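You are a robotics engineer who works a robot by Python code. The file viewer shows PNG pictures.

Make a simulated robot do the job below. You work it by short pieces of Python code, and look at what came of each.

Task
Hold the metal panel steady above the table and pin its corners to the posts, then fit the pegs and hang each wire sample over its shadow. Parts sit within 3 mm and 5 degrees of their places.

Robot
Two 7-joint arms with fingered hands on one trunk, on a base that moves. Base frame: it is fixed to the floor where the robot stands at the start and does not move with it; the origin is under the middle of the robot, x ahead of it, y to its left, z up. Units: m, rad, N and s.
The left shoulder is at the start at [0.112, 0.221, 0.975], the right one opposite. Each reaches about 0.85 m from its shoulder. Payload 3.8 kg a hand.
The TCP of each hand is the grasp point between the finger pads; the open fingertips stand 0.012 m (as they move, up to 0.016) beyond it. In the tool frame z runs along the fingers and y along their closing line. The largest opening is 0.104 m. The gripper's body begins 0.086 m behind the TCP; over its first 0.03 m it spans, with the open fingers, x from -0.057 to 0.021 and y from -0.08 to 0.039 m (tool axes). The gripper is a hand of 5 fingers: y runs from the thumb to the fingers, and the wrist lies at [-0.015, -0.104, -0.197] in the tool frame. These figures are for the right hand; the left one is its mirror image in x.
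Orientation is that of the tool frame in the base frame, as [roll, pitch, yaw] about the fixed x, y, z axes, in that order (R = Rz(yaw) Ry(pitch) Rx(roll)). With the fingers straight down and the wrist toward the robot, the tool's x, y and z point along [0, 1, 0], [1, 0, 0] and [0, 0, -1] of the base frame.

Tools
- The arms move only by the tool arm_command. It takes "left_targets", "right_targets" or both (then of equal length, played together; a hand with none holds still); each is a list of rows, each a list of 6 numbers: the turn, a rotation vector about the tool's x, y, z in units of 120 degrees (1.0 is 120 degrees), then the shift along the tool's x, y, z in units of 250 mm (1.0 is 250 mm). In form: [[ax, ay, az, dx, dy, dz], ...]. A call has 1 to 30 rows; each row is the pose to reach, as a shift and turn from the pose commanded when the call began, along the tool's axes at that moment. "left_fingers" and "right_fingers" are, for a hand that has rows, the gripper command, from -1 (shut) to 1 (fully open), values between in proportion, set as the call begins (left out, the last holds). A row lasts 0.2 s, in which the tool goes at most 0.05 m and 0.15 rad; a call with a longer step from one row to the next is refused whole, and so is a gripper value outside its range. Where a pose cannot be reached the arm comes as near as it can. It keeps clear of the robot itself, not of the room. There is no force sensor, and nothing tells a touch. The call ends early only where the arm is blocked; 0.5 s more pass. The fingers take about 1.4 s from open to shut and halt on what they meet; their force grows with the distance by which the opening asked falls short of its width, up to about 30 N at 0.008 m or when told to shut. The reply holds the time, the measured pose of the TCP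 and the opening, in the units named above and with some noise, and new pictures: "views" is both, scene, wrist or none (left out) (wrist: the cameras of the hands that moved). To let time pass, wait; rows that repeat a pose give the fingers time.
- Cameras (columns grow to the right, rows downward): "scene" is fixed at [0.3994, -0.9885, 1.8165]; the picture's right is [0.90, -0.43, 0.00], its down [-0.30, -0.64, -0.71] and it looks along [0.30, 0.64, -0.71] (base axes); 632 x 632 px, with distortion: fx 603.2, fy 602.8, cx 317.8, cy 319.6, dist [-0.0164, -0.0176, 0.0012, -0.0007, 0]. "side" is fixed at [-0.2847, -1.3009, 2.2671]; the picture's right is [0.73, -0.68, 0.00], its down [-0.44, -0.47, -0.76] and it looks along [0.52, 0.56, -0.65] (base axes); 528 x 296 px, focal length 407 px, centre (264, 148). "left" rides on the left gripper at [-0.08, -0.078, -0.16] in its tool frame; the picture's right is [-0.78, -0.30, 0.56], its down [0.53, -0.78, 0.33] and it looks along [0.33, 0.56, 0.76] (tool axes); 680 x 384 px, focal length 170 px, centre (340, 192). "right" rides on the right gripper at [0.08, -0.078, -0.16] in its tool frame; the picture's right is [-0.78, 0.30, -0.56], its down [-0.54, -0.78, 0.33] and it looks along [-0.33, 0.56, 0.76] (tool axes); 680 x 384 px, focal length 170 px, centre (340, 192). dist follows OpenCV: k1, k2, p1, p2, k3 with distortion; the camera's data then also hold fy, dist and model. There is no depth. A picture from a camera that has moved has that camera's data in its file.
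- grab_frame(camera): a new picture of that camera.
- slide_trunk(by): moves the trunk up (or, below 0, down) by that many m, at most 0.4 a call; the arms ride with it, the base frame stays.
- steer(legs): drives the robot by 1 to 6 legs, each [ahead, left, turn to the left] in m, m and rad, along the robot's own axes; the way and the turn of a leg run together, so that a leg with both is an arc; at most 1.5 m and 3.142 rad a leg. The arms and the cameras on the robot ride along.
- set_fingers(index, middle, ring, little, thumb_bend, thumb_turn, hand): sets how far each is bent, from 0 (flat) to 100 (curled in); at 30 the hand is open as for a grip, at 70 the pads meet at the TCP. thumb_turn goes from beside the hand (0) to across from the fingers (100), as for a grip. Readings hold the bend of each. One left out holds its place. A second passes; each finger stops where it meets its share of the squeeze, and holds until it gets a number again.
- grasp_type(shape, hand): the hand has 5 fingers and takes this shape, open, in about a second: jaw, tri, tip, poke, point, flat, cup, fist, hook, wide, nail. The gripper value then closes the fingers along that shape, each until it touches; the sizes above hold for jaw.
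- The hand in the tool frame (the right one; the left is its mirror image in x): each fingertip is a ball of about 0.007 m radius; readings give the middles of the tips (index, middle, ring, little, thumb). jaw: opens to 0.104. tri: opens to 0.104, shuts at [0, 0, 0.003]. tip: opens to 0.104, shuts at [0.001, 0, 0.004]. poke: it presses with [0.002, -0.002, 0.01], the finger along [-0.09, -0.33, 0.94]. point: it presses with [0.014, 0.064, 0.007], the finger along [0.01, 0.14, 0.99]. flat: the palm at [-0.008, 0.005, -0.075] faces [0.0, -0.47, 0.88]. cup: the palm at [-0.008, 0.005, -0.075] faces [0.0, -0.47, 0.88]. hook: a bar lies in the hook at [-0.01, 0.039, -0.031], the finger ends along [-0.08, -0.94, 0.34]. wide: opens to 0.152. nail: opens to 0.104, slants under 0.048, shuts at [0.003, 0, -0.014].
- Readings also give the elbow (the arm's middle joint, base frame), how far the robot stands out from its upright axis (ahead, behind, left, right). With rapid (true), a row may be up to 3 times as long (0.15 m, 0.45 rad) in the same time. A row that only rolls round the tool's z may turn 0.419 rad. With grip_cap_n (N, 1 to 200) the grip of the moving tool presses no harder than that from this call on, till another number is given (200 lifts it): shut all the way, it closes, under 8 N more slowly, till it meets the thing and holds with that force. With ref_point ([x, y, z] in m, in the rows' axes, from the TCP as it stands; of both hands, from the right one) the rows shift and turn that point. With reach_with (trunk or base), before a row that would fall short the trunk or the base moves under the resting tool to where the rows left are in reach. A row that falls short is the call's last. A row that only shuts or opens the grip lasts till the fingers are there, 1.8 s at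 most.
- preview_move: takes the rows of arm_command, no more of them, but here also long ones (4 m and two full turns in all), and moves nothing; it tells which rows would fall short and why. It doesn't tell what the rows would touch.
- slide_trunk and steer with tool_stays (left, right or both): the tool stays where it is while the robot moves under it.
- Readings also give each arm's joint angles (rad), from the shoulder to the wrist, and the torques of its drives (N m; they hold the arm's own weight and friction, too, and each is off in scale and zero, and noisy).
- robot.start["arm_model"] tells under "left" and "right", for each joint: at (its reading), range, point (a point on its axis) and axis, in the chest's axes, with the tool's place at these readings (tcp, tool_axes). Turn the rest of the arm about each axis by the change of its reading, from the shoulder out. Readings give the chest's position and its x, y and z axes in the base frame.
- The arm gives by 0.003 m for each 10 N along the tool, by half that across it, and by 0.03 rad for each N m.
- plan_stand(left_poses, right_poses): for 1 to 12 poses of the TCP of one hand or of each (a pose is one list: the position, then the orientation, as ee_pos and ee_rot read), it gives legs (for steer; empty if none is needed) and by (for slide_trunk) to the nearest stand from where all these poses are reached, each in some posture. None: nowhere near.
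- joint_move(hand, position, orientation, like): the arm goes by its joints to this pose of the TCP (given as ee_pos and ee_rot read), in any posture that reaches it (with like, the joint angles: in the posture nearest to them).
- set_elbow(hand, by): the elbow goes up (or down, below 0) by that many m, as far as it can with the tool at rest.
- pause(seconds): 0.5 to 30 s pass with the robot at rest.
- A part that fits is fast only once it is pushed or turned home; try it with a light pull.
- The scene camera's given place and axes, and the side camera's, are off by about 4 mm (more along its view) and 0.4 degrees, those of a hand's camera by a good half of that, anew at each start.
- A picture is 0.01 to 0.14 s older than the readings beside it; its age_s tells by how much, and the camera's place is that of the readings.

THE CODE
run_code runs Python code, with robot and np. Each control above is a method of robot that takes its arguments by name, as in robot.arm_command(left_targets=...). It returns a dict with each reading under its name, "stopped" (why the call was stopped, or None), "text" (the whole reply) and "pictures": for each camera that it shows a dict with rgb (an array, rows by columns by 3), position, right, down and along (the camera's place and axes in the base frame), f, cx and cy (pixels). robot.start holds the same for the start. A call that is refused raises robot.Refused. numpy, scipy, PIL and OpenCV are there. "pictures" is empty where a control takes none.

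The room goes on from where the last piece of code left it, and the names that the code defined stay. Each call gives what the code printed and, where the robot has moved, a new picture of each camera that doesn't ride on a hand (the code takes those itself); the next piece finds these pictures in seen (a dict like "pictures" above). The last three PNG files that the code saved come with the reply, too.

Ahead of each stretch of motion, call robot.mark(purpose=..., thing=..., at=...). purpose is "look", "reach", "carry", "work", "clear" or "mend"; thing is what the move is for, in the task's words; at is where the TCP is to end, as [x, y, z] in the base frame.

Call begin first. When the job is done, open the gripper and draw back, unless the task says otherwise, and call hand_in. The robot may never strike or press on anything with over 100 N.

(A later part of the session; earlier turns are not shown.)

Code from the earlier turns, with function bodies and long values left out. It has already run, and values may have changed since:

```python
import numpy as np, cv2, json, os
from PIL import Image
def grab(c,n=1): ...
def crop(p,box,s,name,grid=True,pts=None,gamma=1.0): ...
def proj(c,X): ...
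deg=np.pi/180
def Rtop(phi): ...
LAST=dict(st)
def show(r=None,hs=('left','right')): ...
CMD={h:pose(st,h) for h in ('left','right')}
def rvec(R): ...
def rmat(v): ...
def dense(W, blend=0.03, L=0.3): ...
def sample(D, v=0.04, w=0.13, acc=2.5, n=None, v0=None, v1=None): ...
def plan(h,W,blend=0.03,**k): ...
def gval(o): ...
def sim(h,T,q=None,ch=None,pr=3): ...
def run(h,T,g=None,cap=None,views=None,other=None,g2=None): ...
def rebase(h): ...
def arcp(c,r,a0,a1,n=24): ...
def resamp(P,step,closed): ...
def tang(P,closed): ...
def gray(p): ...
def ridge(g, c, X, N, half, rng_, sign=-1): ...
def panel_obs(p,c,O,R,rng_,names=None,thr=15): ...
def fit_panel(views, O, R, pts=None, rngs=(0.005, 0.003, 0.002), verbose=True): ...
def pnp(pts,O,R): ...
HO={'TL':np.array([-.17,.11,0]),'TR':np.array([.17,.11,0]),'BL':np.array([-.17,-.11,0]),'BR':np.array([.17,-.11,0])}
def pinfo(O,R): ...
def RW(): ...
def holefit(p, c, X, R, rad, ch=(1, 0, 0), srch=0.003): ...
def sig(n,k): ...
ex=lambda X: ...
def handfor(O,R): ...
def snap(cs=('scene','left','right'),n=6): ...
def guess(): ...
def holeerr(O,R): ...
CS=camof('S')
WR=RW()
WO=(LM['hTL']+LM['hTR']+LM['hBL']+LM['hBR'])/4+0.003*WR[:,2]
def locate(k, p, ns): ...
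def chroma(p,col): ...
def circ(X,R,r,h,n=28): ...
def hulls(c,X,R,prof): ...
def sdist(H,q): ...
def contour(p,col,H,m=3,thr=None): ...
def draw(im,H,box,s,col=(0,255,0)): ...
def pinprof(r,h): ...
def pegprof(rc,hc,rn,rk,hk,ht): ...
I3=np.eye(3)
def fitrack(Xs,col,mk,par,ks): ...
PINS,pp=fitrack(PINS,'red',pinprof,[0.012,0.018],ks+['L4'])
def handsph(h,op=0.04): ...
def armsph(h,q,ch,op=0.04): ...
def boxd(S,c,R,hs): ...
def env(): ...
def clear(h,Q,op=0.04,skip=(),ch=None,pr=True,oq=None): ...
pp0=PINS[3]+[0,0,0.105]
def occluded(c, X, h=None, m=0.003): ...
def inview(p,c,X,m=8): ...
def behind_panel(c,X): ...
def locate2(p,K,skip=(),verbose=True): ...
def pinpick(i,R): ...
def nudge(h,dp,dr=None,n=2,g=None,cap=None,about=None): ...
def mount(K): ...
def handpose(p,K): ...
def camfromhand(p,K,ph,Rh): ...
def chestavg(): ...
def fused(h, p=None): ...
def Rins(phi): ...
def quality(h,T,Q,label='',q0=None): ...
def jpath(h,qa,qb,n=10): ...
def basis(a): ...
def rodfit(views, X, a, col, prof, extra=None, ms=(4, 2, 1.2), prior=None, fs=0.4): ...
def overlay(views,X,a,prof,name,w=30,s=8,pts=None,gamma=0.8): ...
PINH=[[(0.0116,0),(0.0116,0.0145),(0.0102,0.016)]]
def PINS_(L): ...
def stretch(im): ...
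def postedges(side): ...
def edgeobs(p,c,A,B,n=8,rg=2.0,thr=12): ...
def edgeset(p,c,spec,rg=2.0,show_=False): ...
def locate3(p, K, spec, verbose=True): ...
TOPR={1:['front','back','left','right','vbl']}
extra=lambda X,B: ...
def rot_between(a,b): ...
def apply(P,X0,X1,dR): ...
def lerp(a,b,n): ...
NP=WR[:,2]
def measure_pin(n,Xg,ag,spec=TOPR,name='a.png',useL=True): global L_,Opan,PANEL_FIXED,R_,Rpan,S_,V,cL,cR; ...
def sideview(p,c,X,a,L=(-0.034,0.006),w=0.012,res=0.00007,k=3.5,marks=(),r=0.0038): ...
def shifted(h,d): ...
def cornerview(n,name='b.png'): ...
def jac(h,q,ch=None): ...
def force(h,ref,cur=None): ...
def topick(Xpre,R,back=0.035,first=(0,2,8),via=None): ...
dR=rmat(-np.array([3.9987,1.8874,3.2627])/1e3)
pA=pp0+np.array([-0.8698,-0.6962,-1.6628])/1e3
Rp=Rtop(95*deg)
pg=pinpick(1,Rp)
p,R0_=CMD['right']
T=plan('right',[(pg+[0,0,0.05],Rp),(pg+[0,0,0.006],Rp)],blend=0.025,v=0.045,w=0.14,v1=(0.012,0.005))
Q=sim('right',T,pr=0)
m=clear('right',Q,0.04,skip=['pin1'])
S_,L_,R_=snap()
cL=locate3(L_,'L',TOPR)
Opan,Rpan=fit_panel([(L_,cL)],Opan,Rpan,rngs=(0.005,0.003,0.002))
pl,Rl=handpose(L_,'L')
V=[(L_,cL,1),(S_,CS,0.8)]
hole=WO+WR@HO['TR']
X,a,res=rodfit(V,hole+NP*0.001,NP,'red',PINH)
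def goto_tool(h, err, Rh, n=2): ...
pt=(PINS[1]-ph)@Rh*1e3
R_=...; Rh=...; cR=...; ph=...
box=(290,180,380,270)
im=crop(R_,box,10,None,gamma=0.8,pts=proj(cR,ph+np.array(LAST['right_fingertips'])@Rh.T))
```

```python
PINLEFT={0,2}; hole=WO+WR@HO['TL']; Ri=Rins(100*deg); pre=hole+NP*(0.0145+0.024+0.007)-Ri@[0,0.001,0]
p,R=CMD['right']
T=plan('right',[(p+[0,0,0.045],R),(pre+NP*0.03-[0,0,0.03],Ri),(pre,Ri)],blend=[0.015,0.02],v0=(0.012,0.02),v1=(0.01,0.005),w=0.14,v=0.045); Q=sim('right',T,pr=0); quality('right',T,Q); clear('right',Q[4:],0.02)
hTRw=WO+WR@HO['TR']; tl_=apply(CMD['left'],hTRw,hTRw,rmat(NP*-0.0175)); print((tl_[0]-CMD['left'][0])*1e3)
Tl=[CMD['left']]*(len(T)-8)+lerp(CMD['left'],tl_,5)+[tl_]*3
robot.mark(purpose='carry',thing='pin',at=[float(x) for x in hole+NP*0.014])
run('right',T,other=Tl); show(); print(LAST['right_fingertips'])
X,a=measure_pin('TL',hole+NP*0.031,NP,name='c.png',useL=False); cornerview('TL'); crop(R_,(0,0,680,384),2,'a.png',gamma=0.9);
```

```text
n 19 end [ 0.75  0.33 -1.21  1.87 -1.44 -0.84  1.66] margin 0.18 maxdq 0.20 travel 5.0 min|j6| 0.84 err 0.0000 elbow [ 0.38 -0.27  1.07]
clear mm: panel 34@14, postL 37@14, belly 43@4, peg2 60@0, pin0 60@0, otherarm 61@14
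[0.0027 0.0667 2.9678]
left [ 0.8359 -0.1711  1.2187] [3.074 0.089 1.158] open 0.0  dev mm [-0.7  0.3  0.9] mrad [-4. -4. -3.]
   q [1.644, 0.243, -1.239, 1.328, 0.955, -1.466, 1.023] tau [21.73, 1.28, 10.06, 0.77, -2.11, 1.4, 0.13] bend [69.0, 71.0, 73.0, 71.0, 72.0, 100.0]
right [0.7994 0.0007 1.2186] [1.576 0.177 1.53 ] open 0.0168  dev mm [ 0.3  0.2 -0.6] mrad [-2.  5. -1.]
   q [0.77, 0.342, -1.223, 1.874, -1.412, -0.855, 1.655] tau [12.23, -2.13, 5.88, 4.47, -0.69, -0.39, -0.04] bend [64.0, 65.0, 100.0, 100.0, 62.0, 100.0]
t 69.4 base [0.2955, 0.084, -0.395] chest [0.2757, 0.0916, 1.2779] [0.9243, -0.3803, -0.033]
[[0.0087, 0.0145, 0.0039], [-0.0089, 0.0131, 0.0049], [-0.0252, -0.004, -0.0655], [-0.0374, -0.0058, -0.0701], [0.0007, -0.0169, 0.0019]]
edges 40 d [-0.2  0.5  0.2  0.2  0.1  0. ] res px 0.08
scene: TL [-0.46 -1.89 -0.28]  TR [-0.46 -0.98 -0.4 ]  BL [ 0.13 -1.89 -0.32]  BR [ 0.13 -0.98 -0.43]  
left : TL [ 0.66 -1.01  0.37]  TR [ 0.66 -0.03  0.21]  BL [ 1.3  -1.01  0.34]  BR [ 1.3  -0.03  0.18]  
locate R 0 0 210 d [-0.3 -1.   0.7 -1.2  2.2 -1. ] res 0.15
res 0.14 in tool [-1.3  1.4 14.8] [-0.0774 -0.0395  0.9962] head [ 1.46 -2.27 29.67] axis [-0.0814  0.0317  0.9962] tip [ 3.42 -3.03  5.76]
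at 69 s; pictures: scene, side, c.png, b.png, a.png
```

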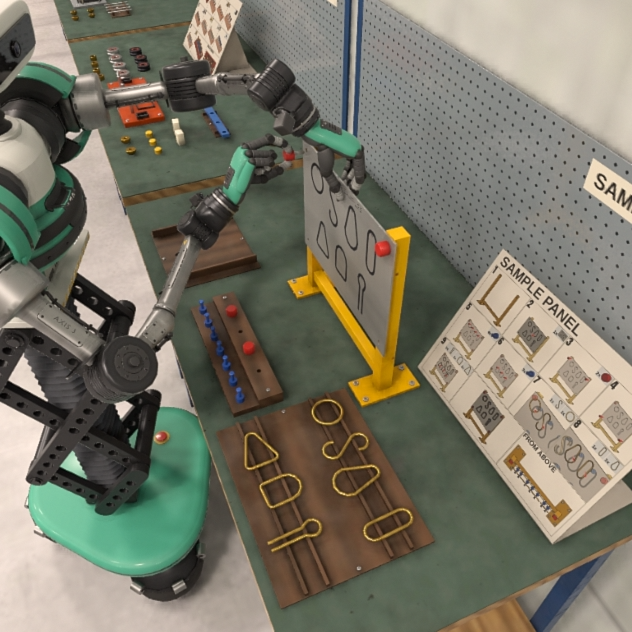

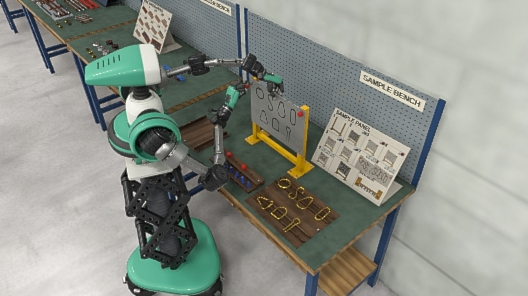

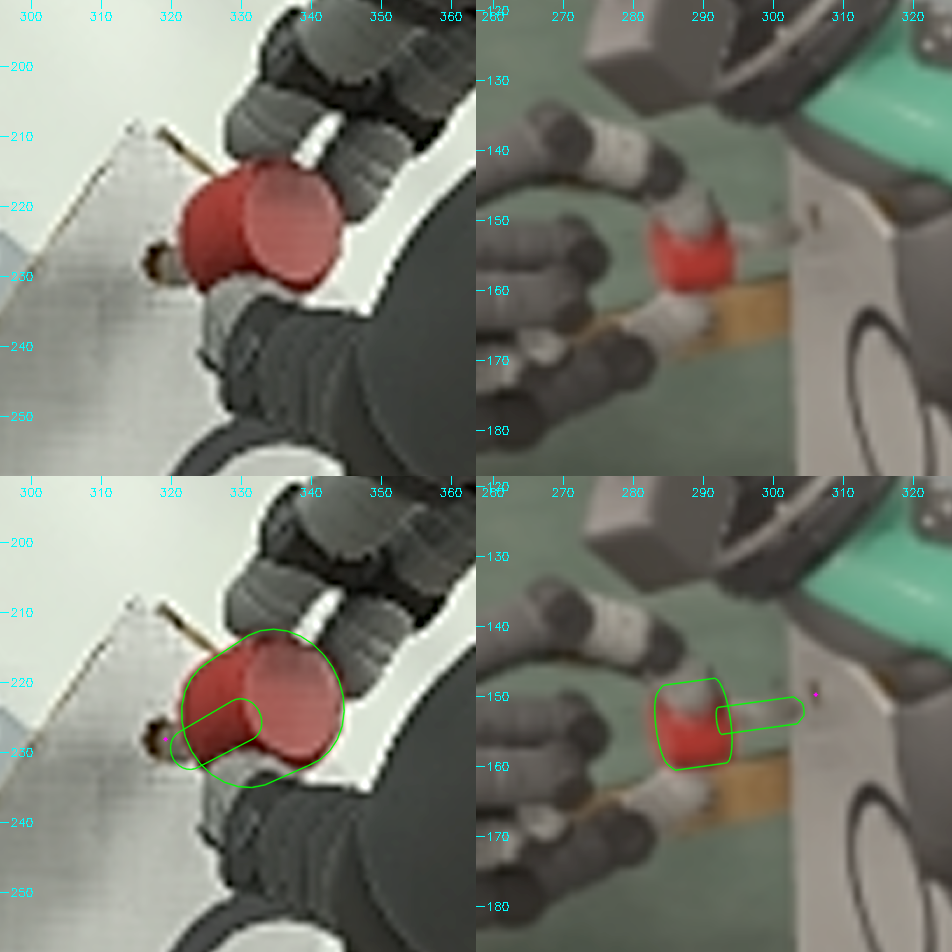

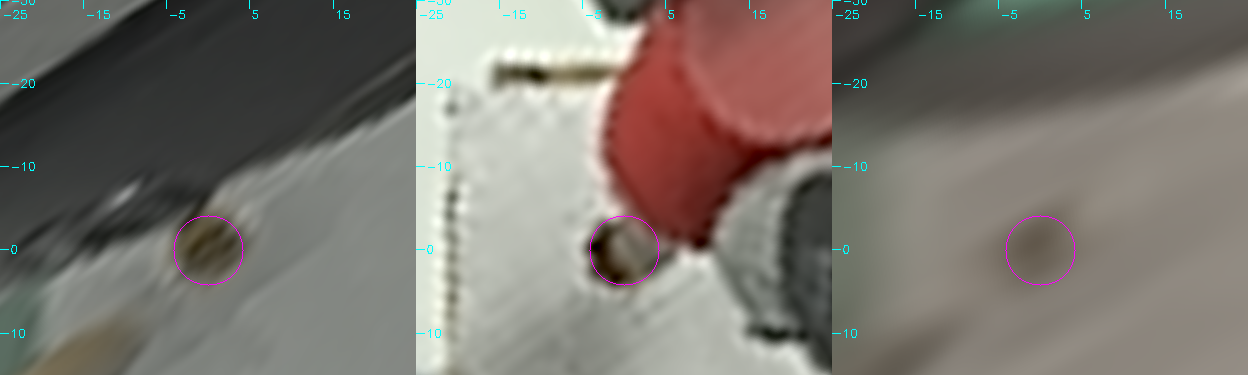

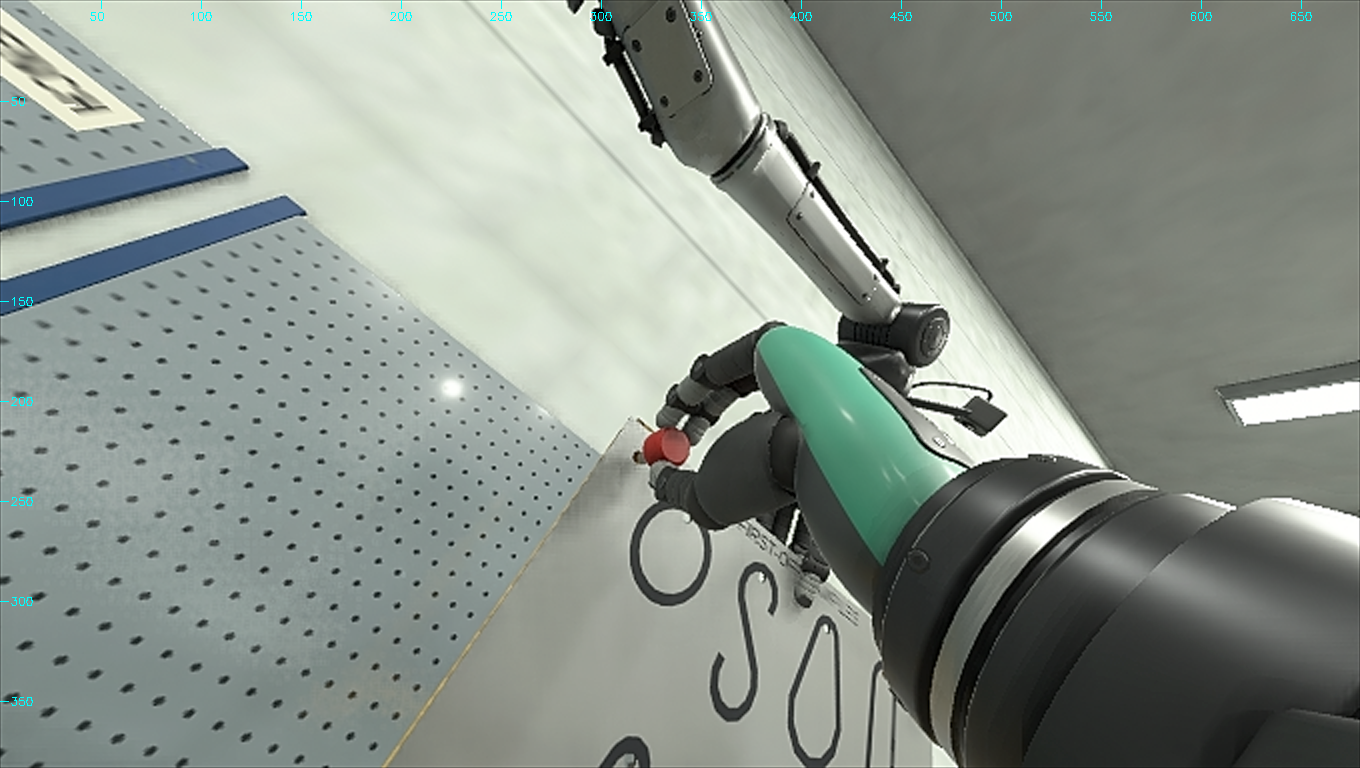

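```python
def zoom(p,box,s,k=2.2):
    im=crop(p,box,s,None,grid=False).astype(float); m=np.median(im); im=np.ascontiguousarray(np.clip((im-m)*k+128,0,255).astype(np.uint8))
    x0,y0,x1,y1=box
    for x in range(x0+1,x1):
        if x%5==0: X_=int((x-x0+.5)*s); cv2.line(im,(X_,0),(X_,8),(0,255,255),1); cv2.putText(im,str(x),(X_-12,20),0,.4,(0,255,255),1)
    for y in range(y0+1,y1):
        if y%5==0: Y_=int((y-y0+.5)*s); cv2.line(im,(0,Y_),(8,Y_),(0,255,255),1); cv2.putText(im,str(y),(10,Y_+4),0,.4,(0,255,255),1)
    return im
S_=grab('scene',40); S_['st']=LAST
Image.fromarray(np.hstack([zoom(R_,(312,206,348,242),20,1.5),zoom(S_,(276,136,312,172),20)])).save('a.png')
```

```text
at 69 s; pictures: a.png
```

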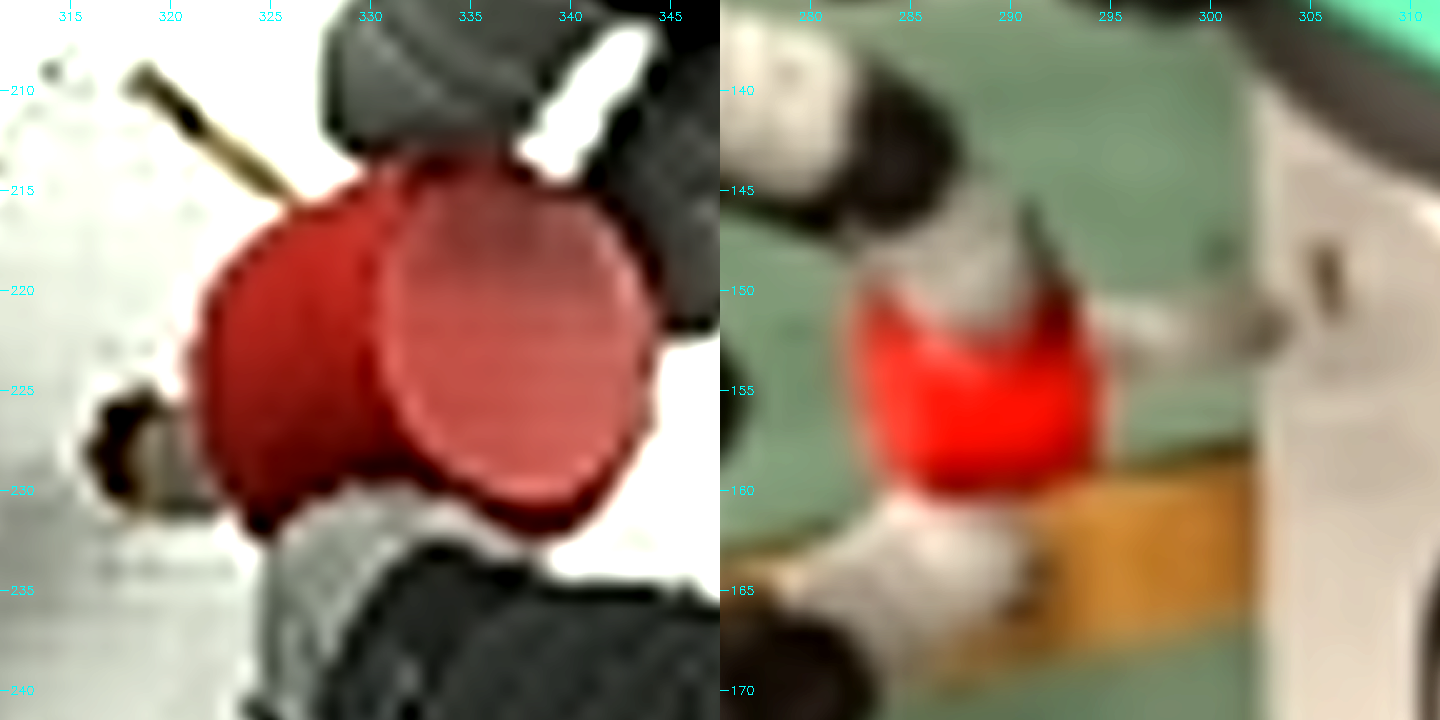

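```python
SHAFT=[[(0.0038,0),(0.0038,-0.0215),(0.002,-0.024)]]
def refit(n,X,a,sil,cen=(),name='c.png',prof=None,col='red',shaft=None,L=0.024,ref=None):
    prof=prof or PINH; shaft=shaft or SHAFT
    extra=lambda X,B: np.concatenate([sdist(hulls(c,X,B,shaft),np.array(q,float))*4 for c,q in sil]+[(proj(c,X+B[:,2]*h)-q)*5 for c,h,q in cen])
    X,a,res=rodfit(V,X,a,col,prof,extra,ms=(2,1.2),fs=0.7); ph,Rh=handpose(R_,'R'); ref=HO[n] if ref is None else ref
    print('res %.2f'%res,'in tool',np.round((X-ph)@Rh*1e3,1),-a@Rh,'head',np.round(((X-WO)@WR-ref)*1e3,2),'axis',a@WR,'tip',np.round(((X-a*L-WO)@WR-ref)*1e3,2)); print(np.round(extra(X,basis(a))/4,1))
    overlay(V,X,a,prof+shaft,name,w=22,s=11,pts=[Opan+Rpan@ref]); return X,a
V=[(R_,cR,1),(S_,CS,0.8)]
X,a=refit('TL',X,a,[(cR,[(318.2,228.3),(320.5,231.2),(322,230.9)]),(CS,[(303.9,151.7),(296,150.3),(300,149.9),(296,154.2),(300,153.7)])],[(cR,0.016,(337.1,222.4))])
```

```text
res 0.21 in tool [-0.9  1.6 14.7] [-0.0116  0.008   0.9999] head [ 1.06 -2.1  29.77] axis [-0.0084 -0.0036  1.    ] tip [ 1.26 -2.02  5.77]
[ 1.1  0.7 -0.  -0.1  0.2 -0.3 -0.3  0.  -0.   0. ]
at 69 s; pictures: c.png
```

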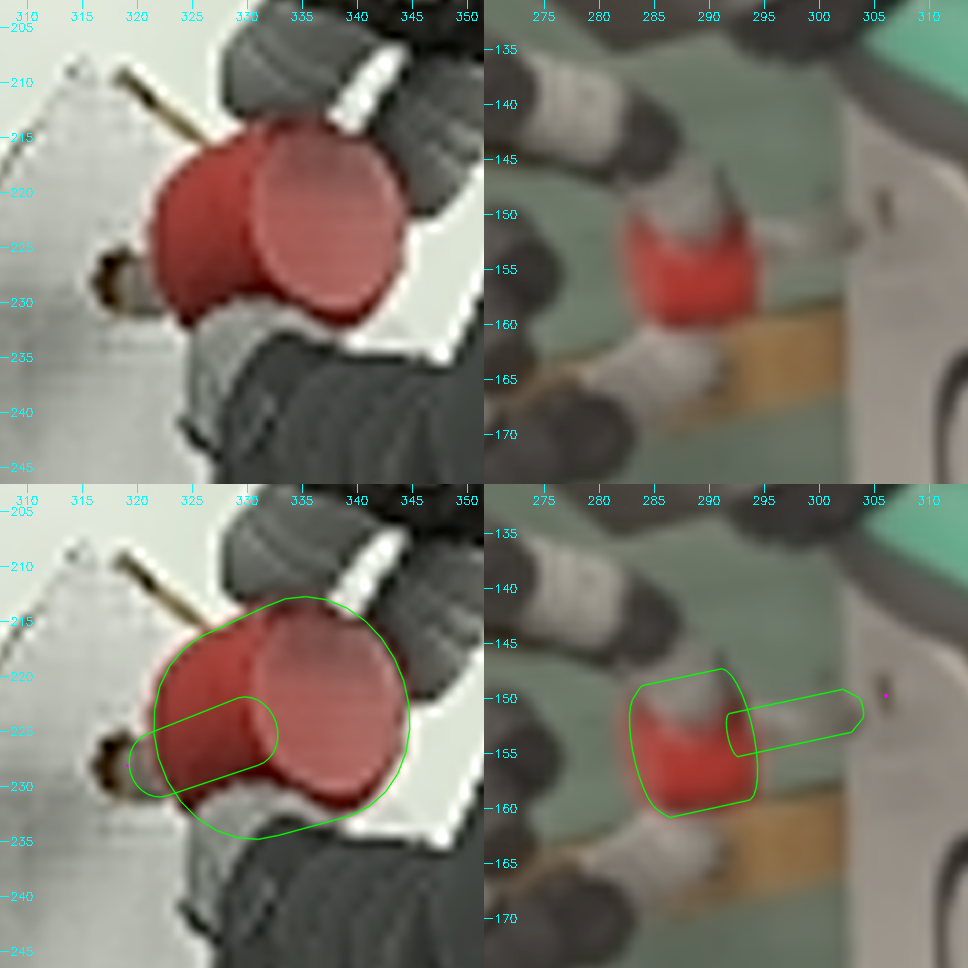

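```python
ref=LAST
robot.mark(purpose='work',thing='pin',at=[float(x) for x in hole+NP*0.0145])
Tl=lerp(CMD['left'],shifted('left',[0,0.6,0]),2); Tl=Tl+[Tl[-1]]*5
Tr=[shifted('right',d) for d in ([-0.5,1.2,-1.5],[-0.8,1.9,-3.5],[-0.8,1.9,-5.5],[-0.8,1.9,-7.5],[-0.8,1.9,-9.5],[-0.8,1.9,-11.5],[-0.8,1.9,-14])]
run('right',Tr,other=Tl); show(); print(LAST['right_fingertips'],force('right',ref))
X,a=measure_pin('TL',hole+NP*0.016,NP,name='c.png',useL=False); cornerview('TL')
```

```text
left [ 0.8359 -0.1699  1.2195] [3.074 0.089 1.158] open 0.0  dev mm [-0.7  1.5  1.1] mrad [-4. -4. -3.]
   q [1.646, 0.243, -1.237, 1.325, 0.955, -1.466, 1.021] tau [23.06, -0.15, 10.86, 2.24, -1.51, 1.44, 0.18] bend [68.0, 71.0, 73.0, 71.0, 73.0, 100.0]
right [0.8066 0.0018 1.223 ] [1.575 0.175 1.536] open 0.0178  dev mm [-6.5  1.1  1.9] mrad [-0.  4.  5.]
   q [0.787, 0.318, -1.216, 1.84, -1.407, -0.841, 1.667] tau [12.71, -1.21, 7.15, 1.73, 0.17, -0.27, -0.16] bend [65.0, 65.0, 100.0, 100.0, 62.0, 100.0]
t 71.3 base [0.2954, 0.084, -0.395] chest [0.274, 0.0909, 1.2782] [0.9243, -0.3804, -0.0318]
[[0.0087, 0.0145, 0.0039], [-0.009, 0.0138, 0.0037], [-0.0252, -0.004, -0.0655], [-0.0374, -0.0058, -0.0701], [-0.0007, -0.0163, 0.0024]] [ -0.4901  -0.086  -10.5628]
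edges 40 d [ 0.5 -0.  -0.8 -0.2 -0.2  0.4] res px 0.06
scene: TL [-0.67  0.65 -0.24]  TR [-0.67 -0.97 -0.42]  BL [-1.72  0.65 -0.26]  BR [-1.72 -0.97 -0.44]  
left : TL [0.34 1.49 0.22]  TR [0.34 0.13 0.35]  BL [-0.54  1.49  0.26]  BR [-0.54  0.13  0.39]  
locate R 0 0 193 d [-0.7  0.1  1.9 -0.3  1.1 -2.2] res 0.16
res 0.21 in tool [-2.   1.2 12.4] [-0.1392 -0.0123  0.9902] head [ 0.28  2.29 23.52] axis [-0.1346 -0.0069  0.9909] tip [ 3.51  2.46 -0.26]
at 71 s; pictures: scene, side, c.png, b.png
```

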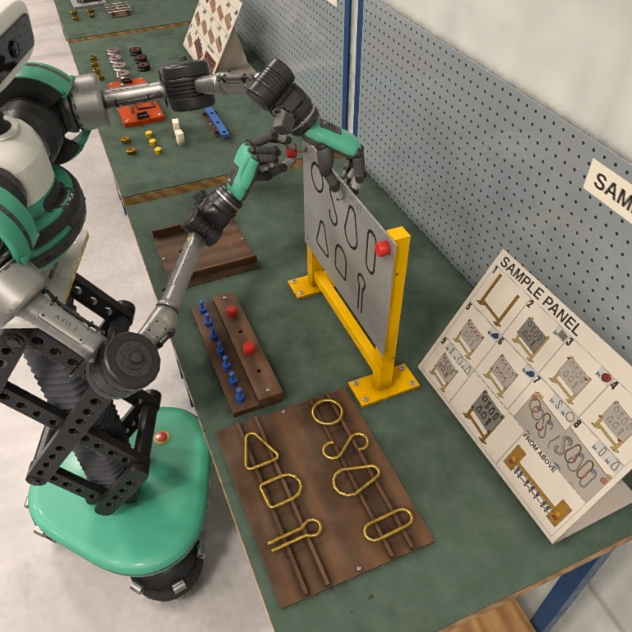

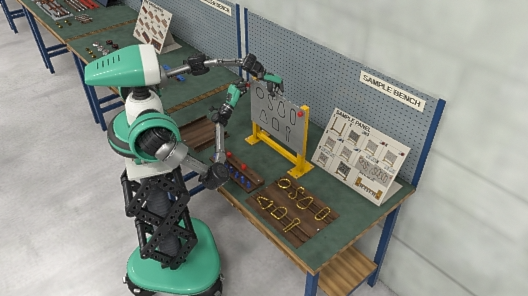

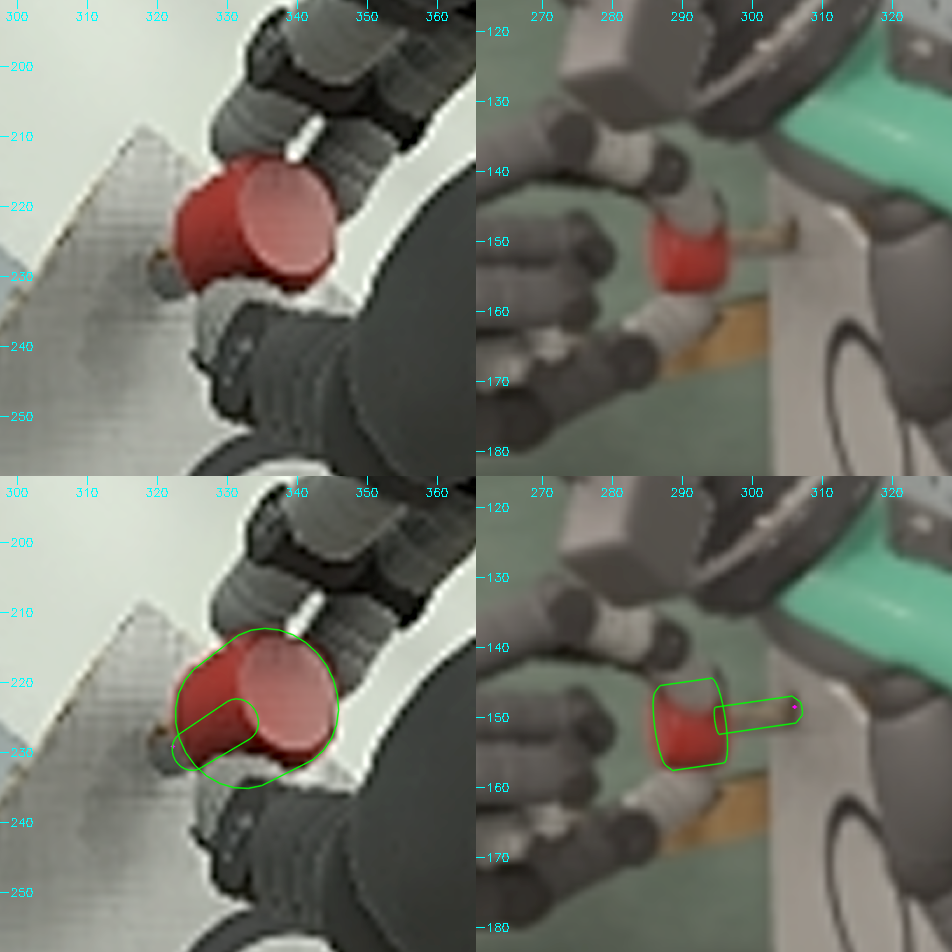

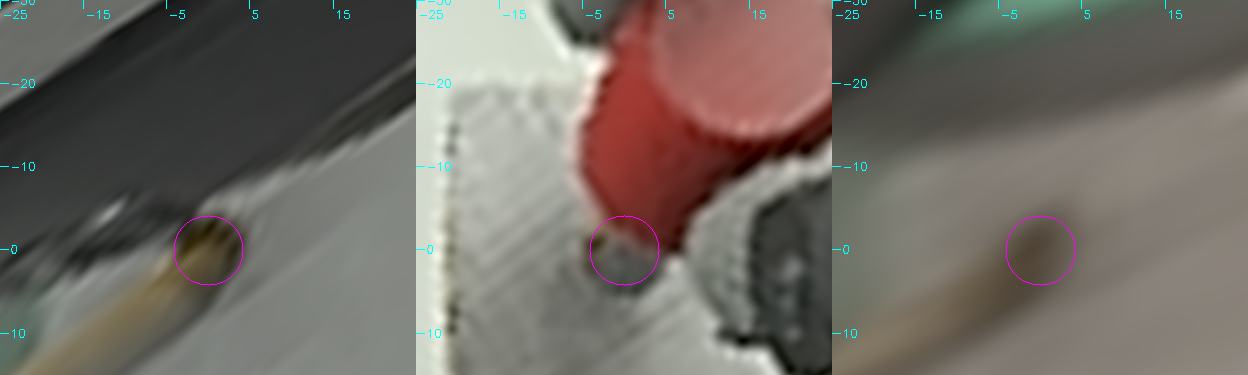

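```python
robot.mark(purpose='mend',thing='pin',at=[float(x) for x in hole+NP*0.038])
run('right',lerp(CMD['right'],shifted('right',[0,0,8]),3)); show(); print(LAST['right_fingertips'],force('right',ref))
X,a=measure_pin('TL',hole+NP*0.026,NP,name='c.png',useL=False); cornerview('TL')
S_=grab('scene',40); S_['st']=LAST; V=[(R_,cR,1),(S_,CS,0.8)]
uv=np.round(proj(cL,hole)).astype(int); print(uv)
Image.fromarray(np.hstack([zoom(R_,(312,206,348,242),20,1.5),zoom(S_,(278,134,314,170),20)])).save('a.png'); crop(L_,(uv[0]-20,uv[1]-20,uv[0]+50,uv[1]+50),12,'c.png',gamma=0.8);
```

```text
left [ 0.8361 -0.17    1.2196] [3.074 0.089 1.158] open 0.0014  dev mm [-0.5  1.4  1.2] mrad [-4. -4. -3.]
   q [1.648, 0.243, -1.237, 1.328, 0.956, -1.47, 1.023] tau [22.49, 1.16, 10.29, 0.65, -2.14, 1.56, 0.14] bend [69.0, 71.0, 73.0, 71.0, 73.0, 100.0]
right [0.8057 0.0005 1.221 ] [1.577 0.177 1.534] open 0.0155  dev mm [ 0.6 -0.5 -0.1] mrad [-2.  6.  3.]
   q [0.778, 0.33, -1.215, 1.857, -1.405, -0.843, 1.656] tau [12.98, -2.78, 6.29, 4.24, -0.63, -0.3, -0.08] bend [64.0, 65.0, 100.0, 100.0, 62.0, 100.0]
t 72.4 base [0.2956, 0.084, -0.395] chest [0.2762, 0.0924, 1.2767] [0.9243, -0.3803, -0.033]
[[0.0087, 0.0145, 0.0039], [-0.0082, 0.0132, 0.0037], [-0.0252, -0.004, -0.0655], [-0.0374, -0.0058, -0.0701], [0.0015, -0.0174, 0.0031]] [-0.9905  1.1665 -3.0028]
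edges 40 d [ 0.4  0.3 -0.5 -0.  -0.3  0.4] res px 0.1
scene: TL [-0.64  0.89 -0.26]  TR [-0.64 -1.01 -0.43]  BL [-1.87  0.9  -0.26]  BR [-1.87 -1.01 -0.43]  
left : TL [0.4  1.6  0.11]  TR [0.4  0.06 0.27]  BL [-0.59  1.6   0.25]  BR [-0.6   0.06  0.41]  
locate R 0 0 186 d [-1.3  0.1  1.2 -0.1  2.6 -1.5] res 0.14
res 0.17 in tool [-1.2  1.5 13.8] [-0.1562  0.0393  0.9869] head [ 1.14  0.49 24.46] axis [-0.1459 -0.0587  0.9876] tip [4.64 1.9  0.76]
[242 329]
at 72 s; pictures: scene, side, b.png, a.png, c.png
```

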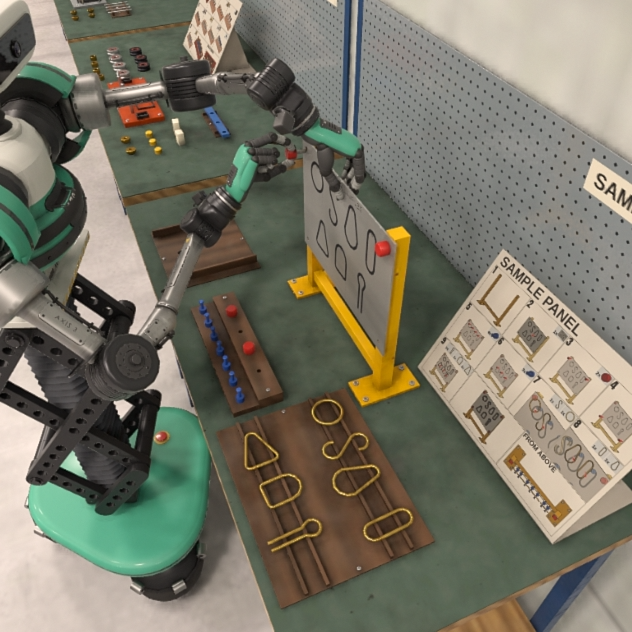

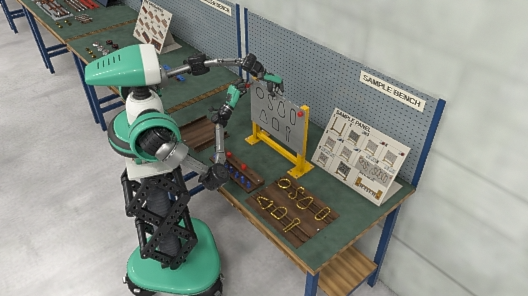

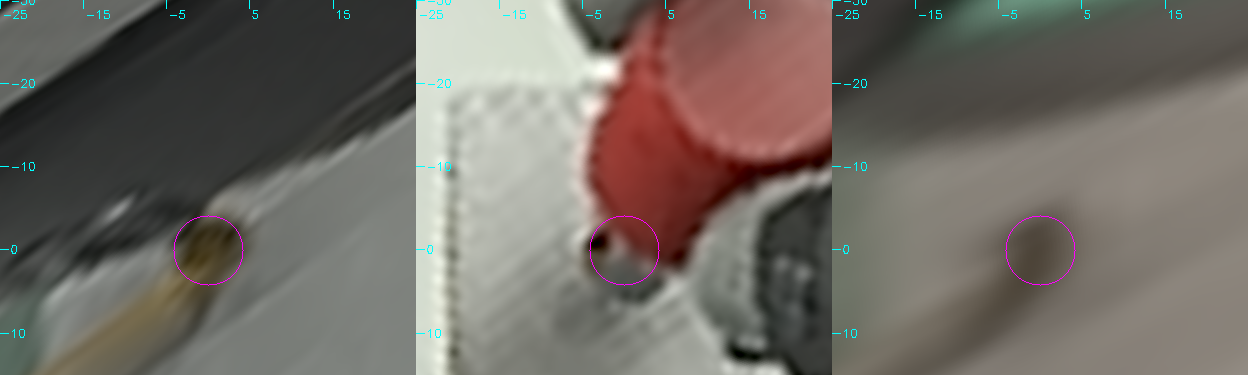

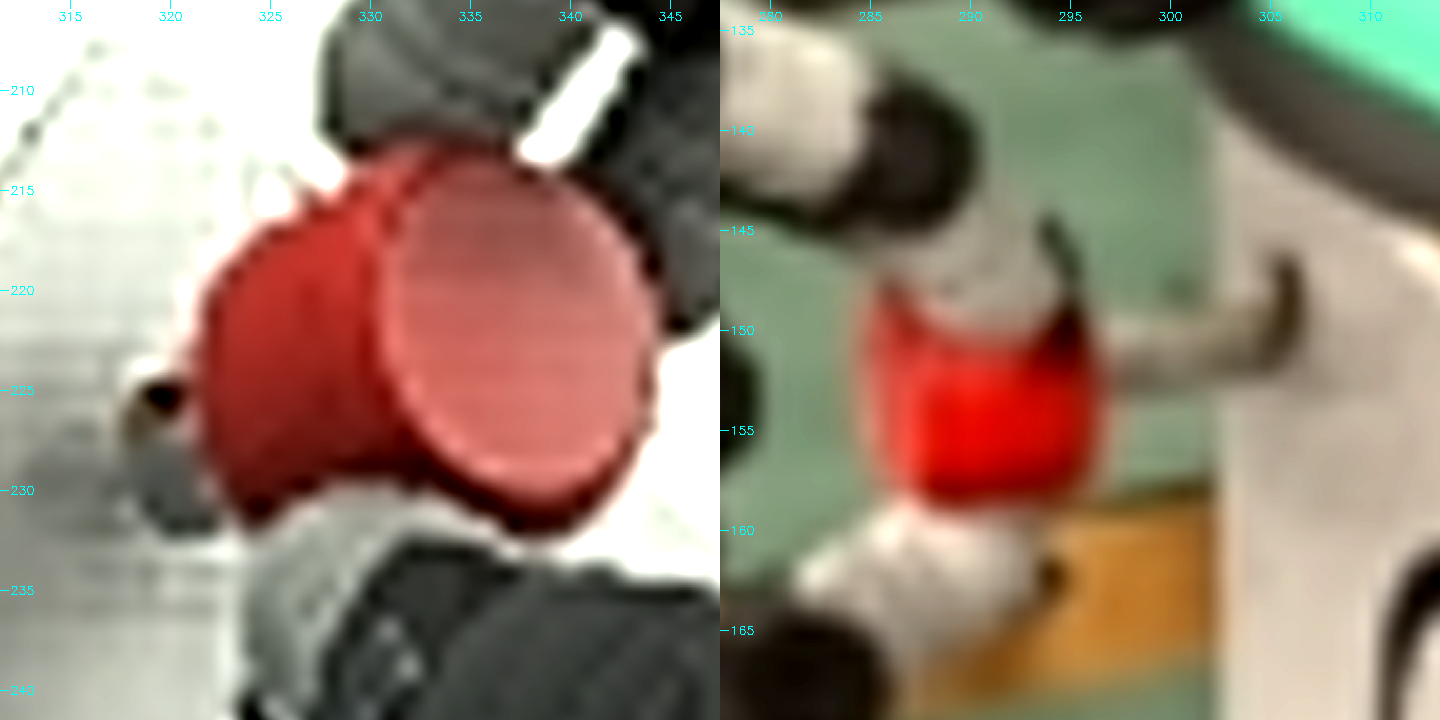

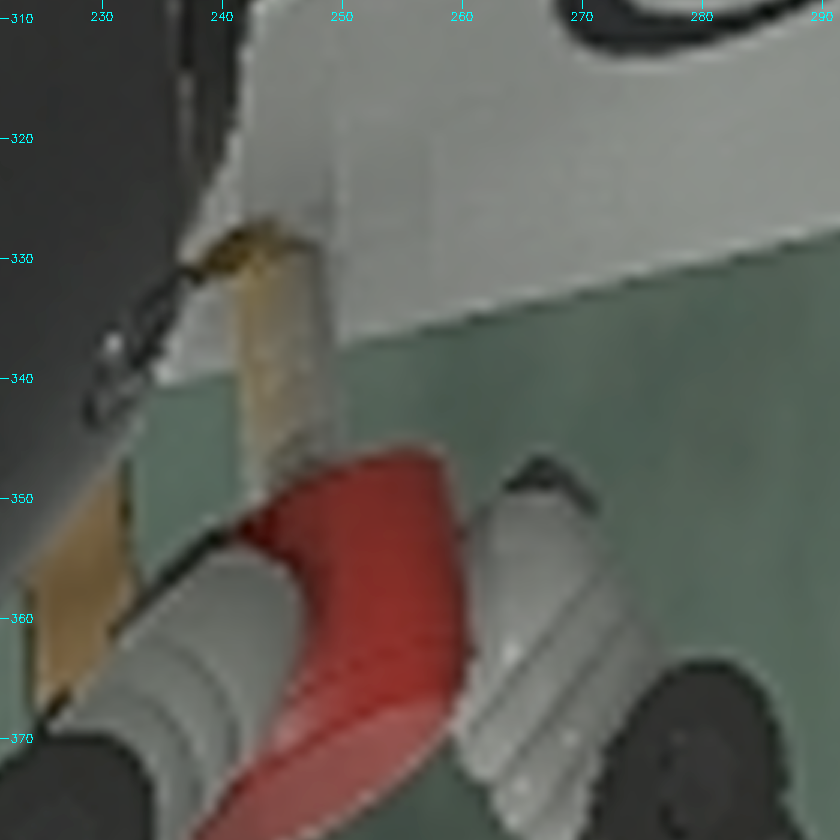

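```python
SHAFT=[[(0.0039,0),(0.0039,-0.023),(0.003,-0.024)]]
V=[(L_,cL,1),(R_,cR,1),(S_,CS,0.6)]
X,a=refit('TL',X,NP,[(cL,[(240.9,333),(241.6,345),(249.0,331),(249.6,343)]),(cR,[(317.8,229),(319,231.6),(321,232.3)]),(CS,[(298,149),(302,148.3),(298,152.7),(303,152)])],[(cR,0.016,(337.2,221.9))])
```

```text
res 0.23 in tool [-0.5  0.9 13.5] [-0.0464 -0.0505  0.9976] head [ 0.58 -0.14 24.82] axis [-0.0534  0.049   0.9974] tip [ 1.86 -1.32  0.88]
[-0.1 -0.   0.4 -0.1  1.   0.5 -0.1  0.2  0.4 -0.7 -0.7 -0.2 -0.4]
at 72 s; pictures: c.png
```

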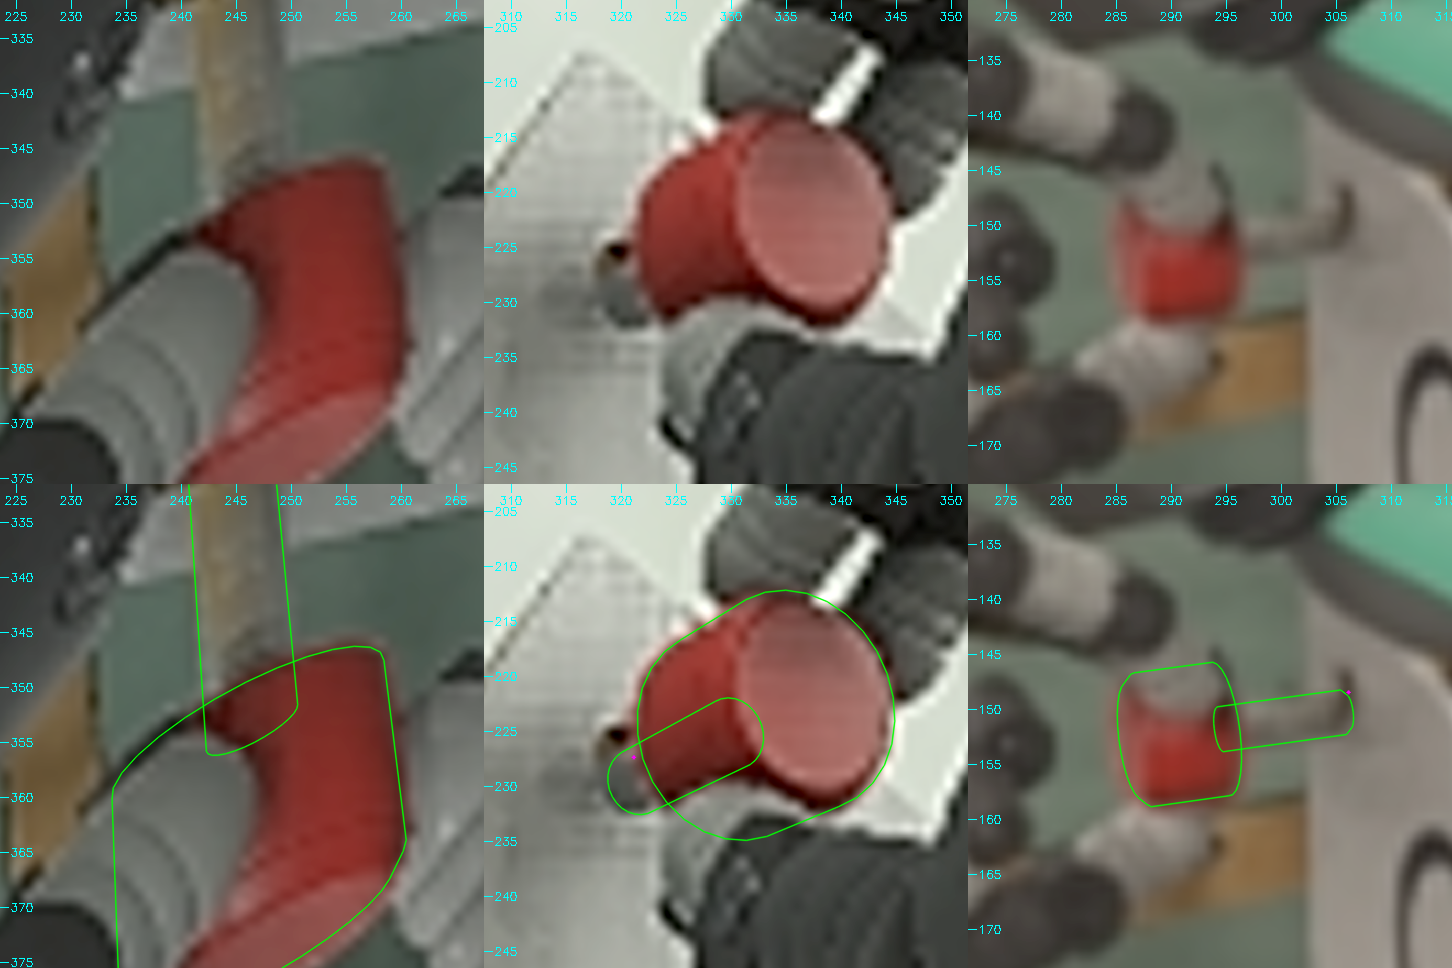

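```python
tr_=apply(CMD['right'],X-a*0.024-WR[:,0]*0.0003,hole+NP*0.0025+WR@[0.0001,0.0001,0],rot_between(a,NP))
run('right',lerp(CMD['right'],tr_,3),other=lerp(CMD['left'],shifted('left',[0,-1.3,0]),3)); show(); print(LAST['right_fingertips'])
X,a=measure_pin('TL',hole+NP*0.0265,NP,name='c.png'); cornerview('TL')
S_=grab('scene',30); S_['st']=LAST; V=[(L_,cL,1),(R_,cR,1),(S_,CS,0.6)]
Image.fromarray(np.hstack([zoom(L_,(230,320,262,356),18,2),zoom(R_,(312,206,348,242),18,1.5),zoom(S_,(284,134,310,170),18)])).save('a.png')
```

```text
left [ 0.8363 -0.1696  1.2193] [3.074 0.089 1.158] open 0.0022  dev mm [-0.3  1.8  2.2] mrad [-4. -4. -3.]
   q [1.646, 0.243, -1.237, 1.33, 0.953, -1.47, 1.023] tau [20.43, 1.67, 9.47, 1.11, -1.99, 1.43, 0.13] bend [69.0, 71.0, 73.0, 71.0, 73.0, 100.0]
right [0.8044 0.0006 1.2214] [1.522 0.178 1.578] open 0.0167  dev mm [1.  0.1 0.8] mrad [-2.  1.  3.]
   q [0.801, 0.356, -1.241, 1.826, -1.52, -0.84, 1.812] tau [12.96, -1.8, 6.18, 4.21, -0.59, -0.56, -0.03] bend [65.0, 65.0, 100.0, 100.0, 62.0, 100.0]
t 73.5 base [0.2955, 0.084, -0.395] chest [0.276, 0.0925, 1.2767] [0.9243, -0.3803, -0.0329]
[[0.0087, 0.0145, 0.0039], [-0.0073, 0.0143, 0.0045], [-0.0252, -0.004, -0.0655], [-0.0374, -0.0058, -0.0701], [0.0002, -0.0182, 0.0025]]
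edges 40 d [ 0.2 -0.3 -0.5 -0.4 -0.1  0.2] res px 0.09
scene: TL [-0.62  0.82 -0.25]  TR [-0.62 -1.1  -0.43]  BL [-1.86  0.82 -0.26]  BR [-1.86 -1.09 -0.44]  
left : TL [0.21 1.7  0.43]  TR [0.21 0.21 0.46]  BL [-0.76  1.71  0.34]  BR [-0.76  0.21  0.37]  
locate R 0 0 165 d [-0.3  0.9  0.6  0.5  0.5 -1.9] res 0.15
res 0.20 in tool [-1.2  0.5 13.8] [-0.0663 -0.0562  0.9962] head [-0.16  0.26 26.51] axis [-0.0187 -0.0037  0.9998] tip [0.29 0.34 2.52]
at 74 s; pictures: scene, side, c.png, b.png, a.png
```

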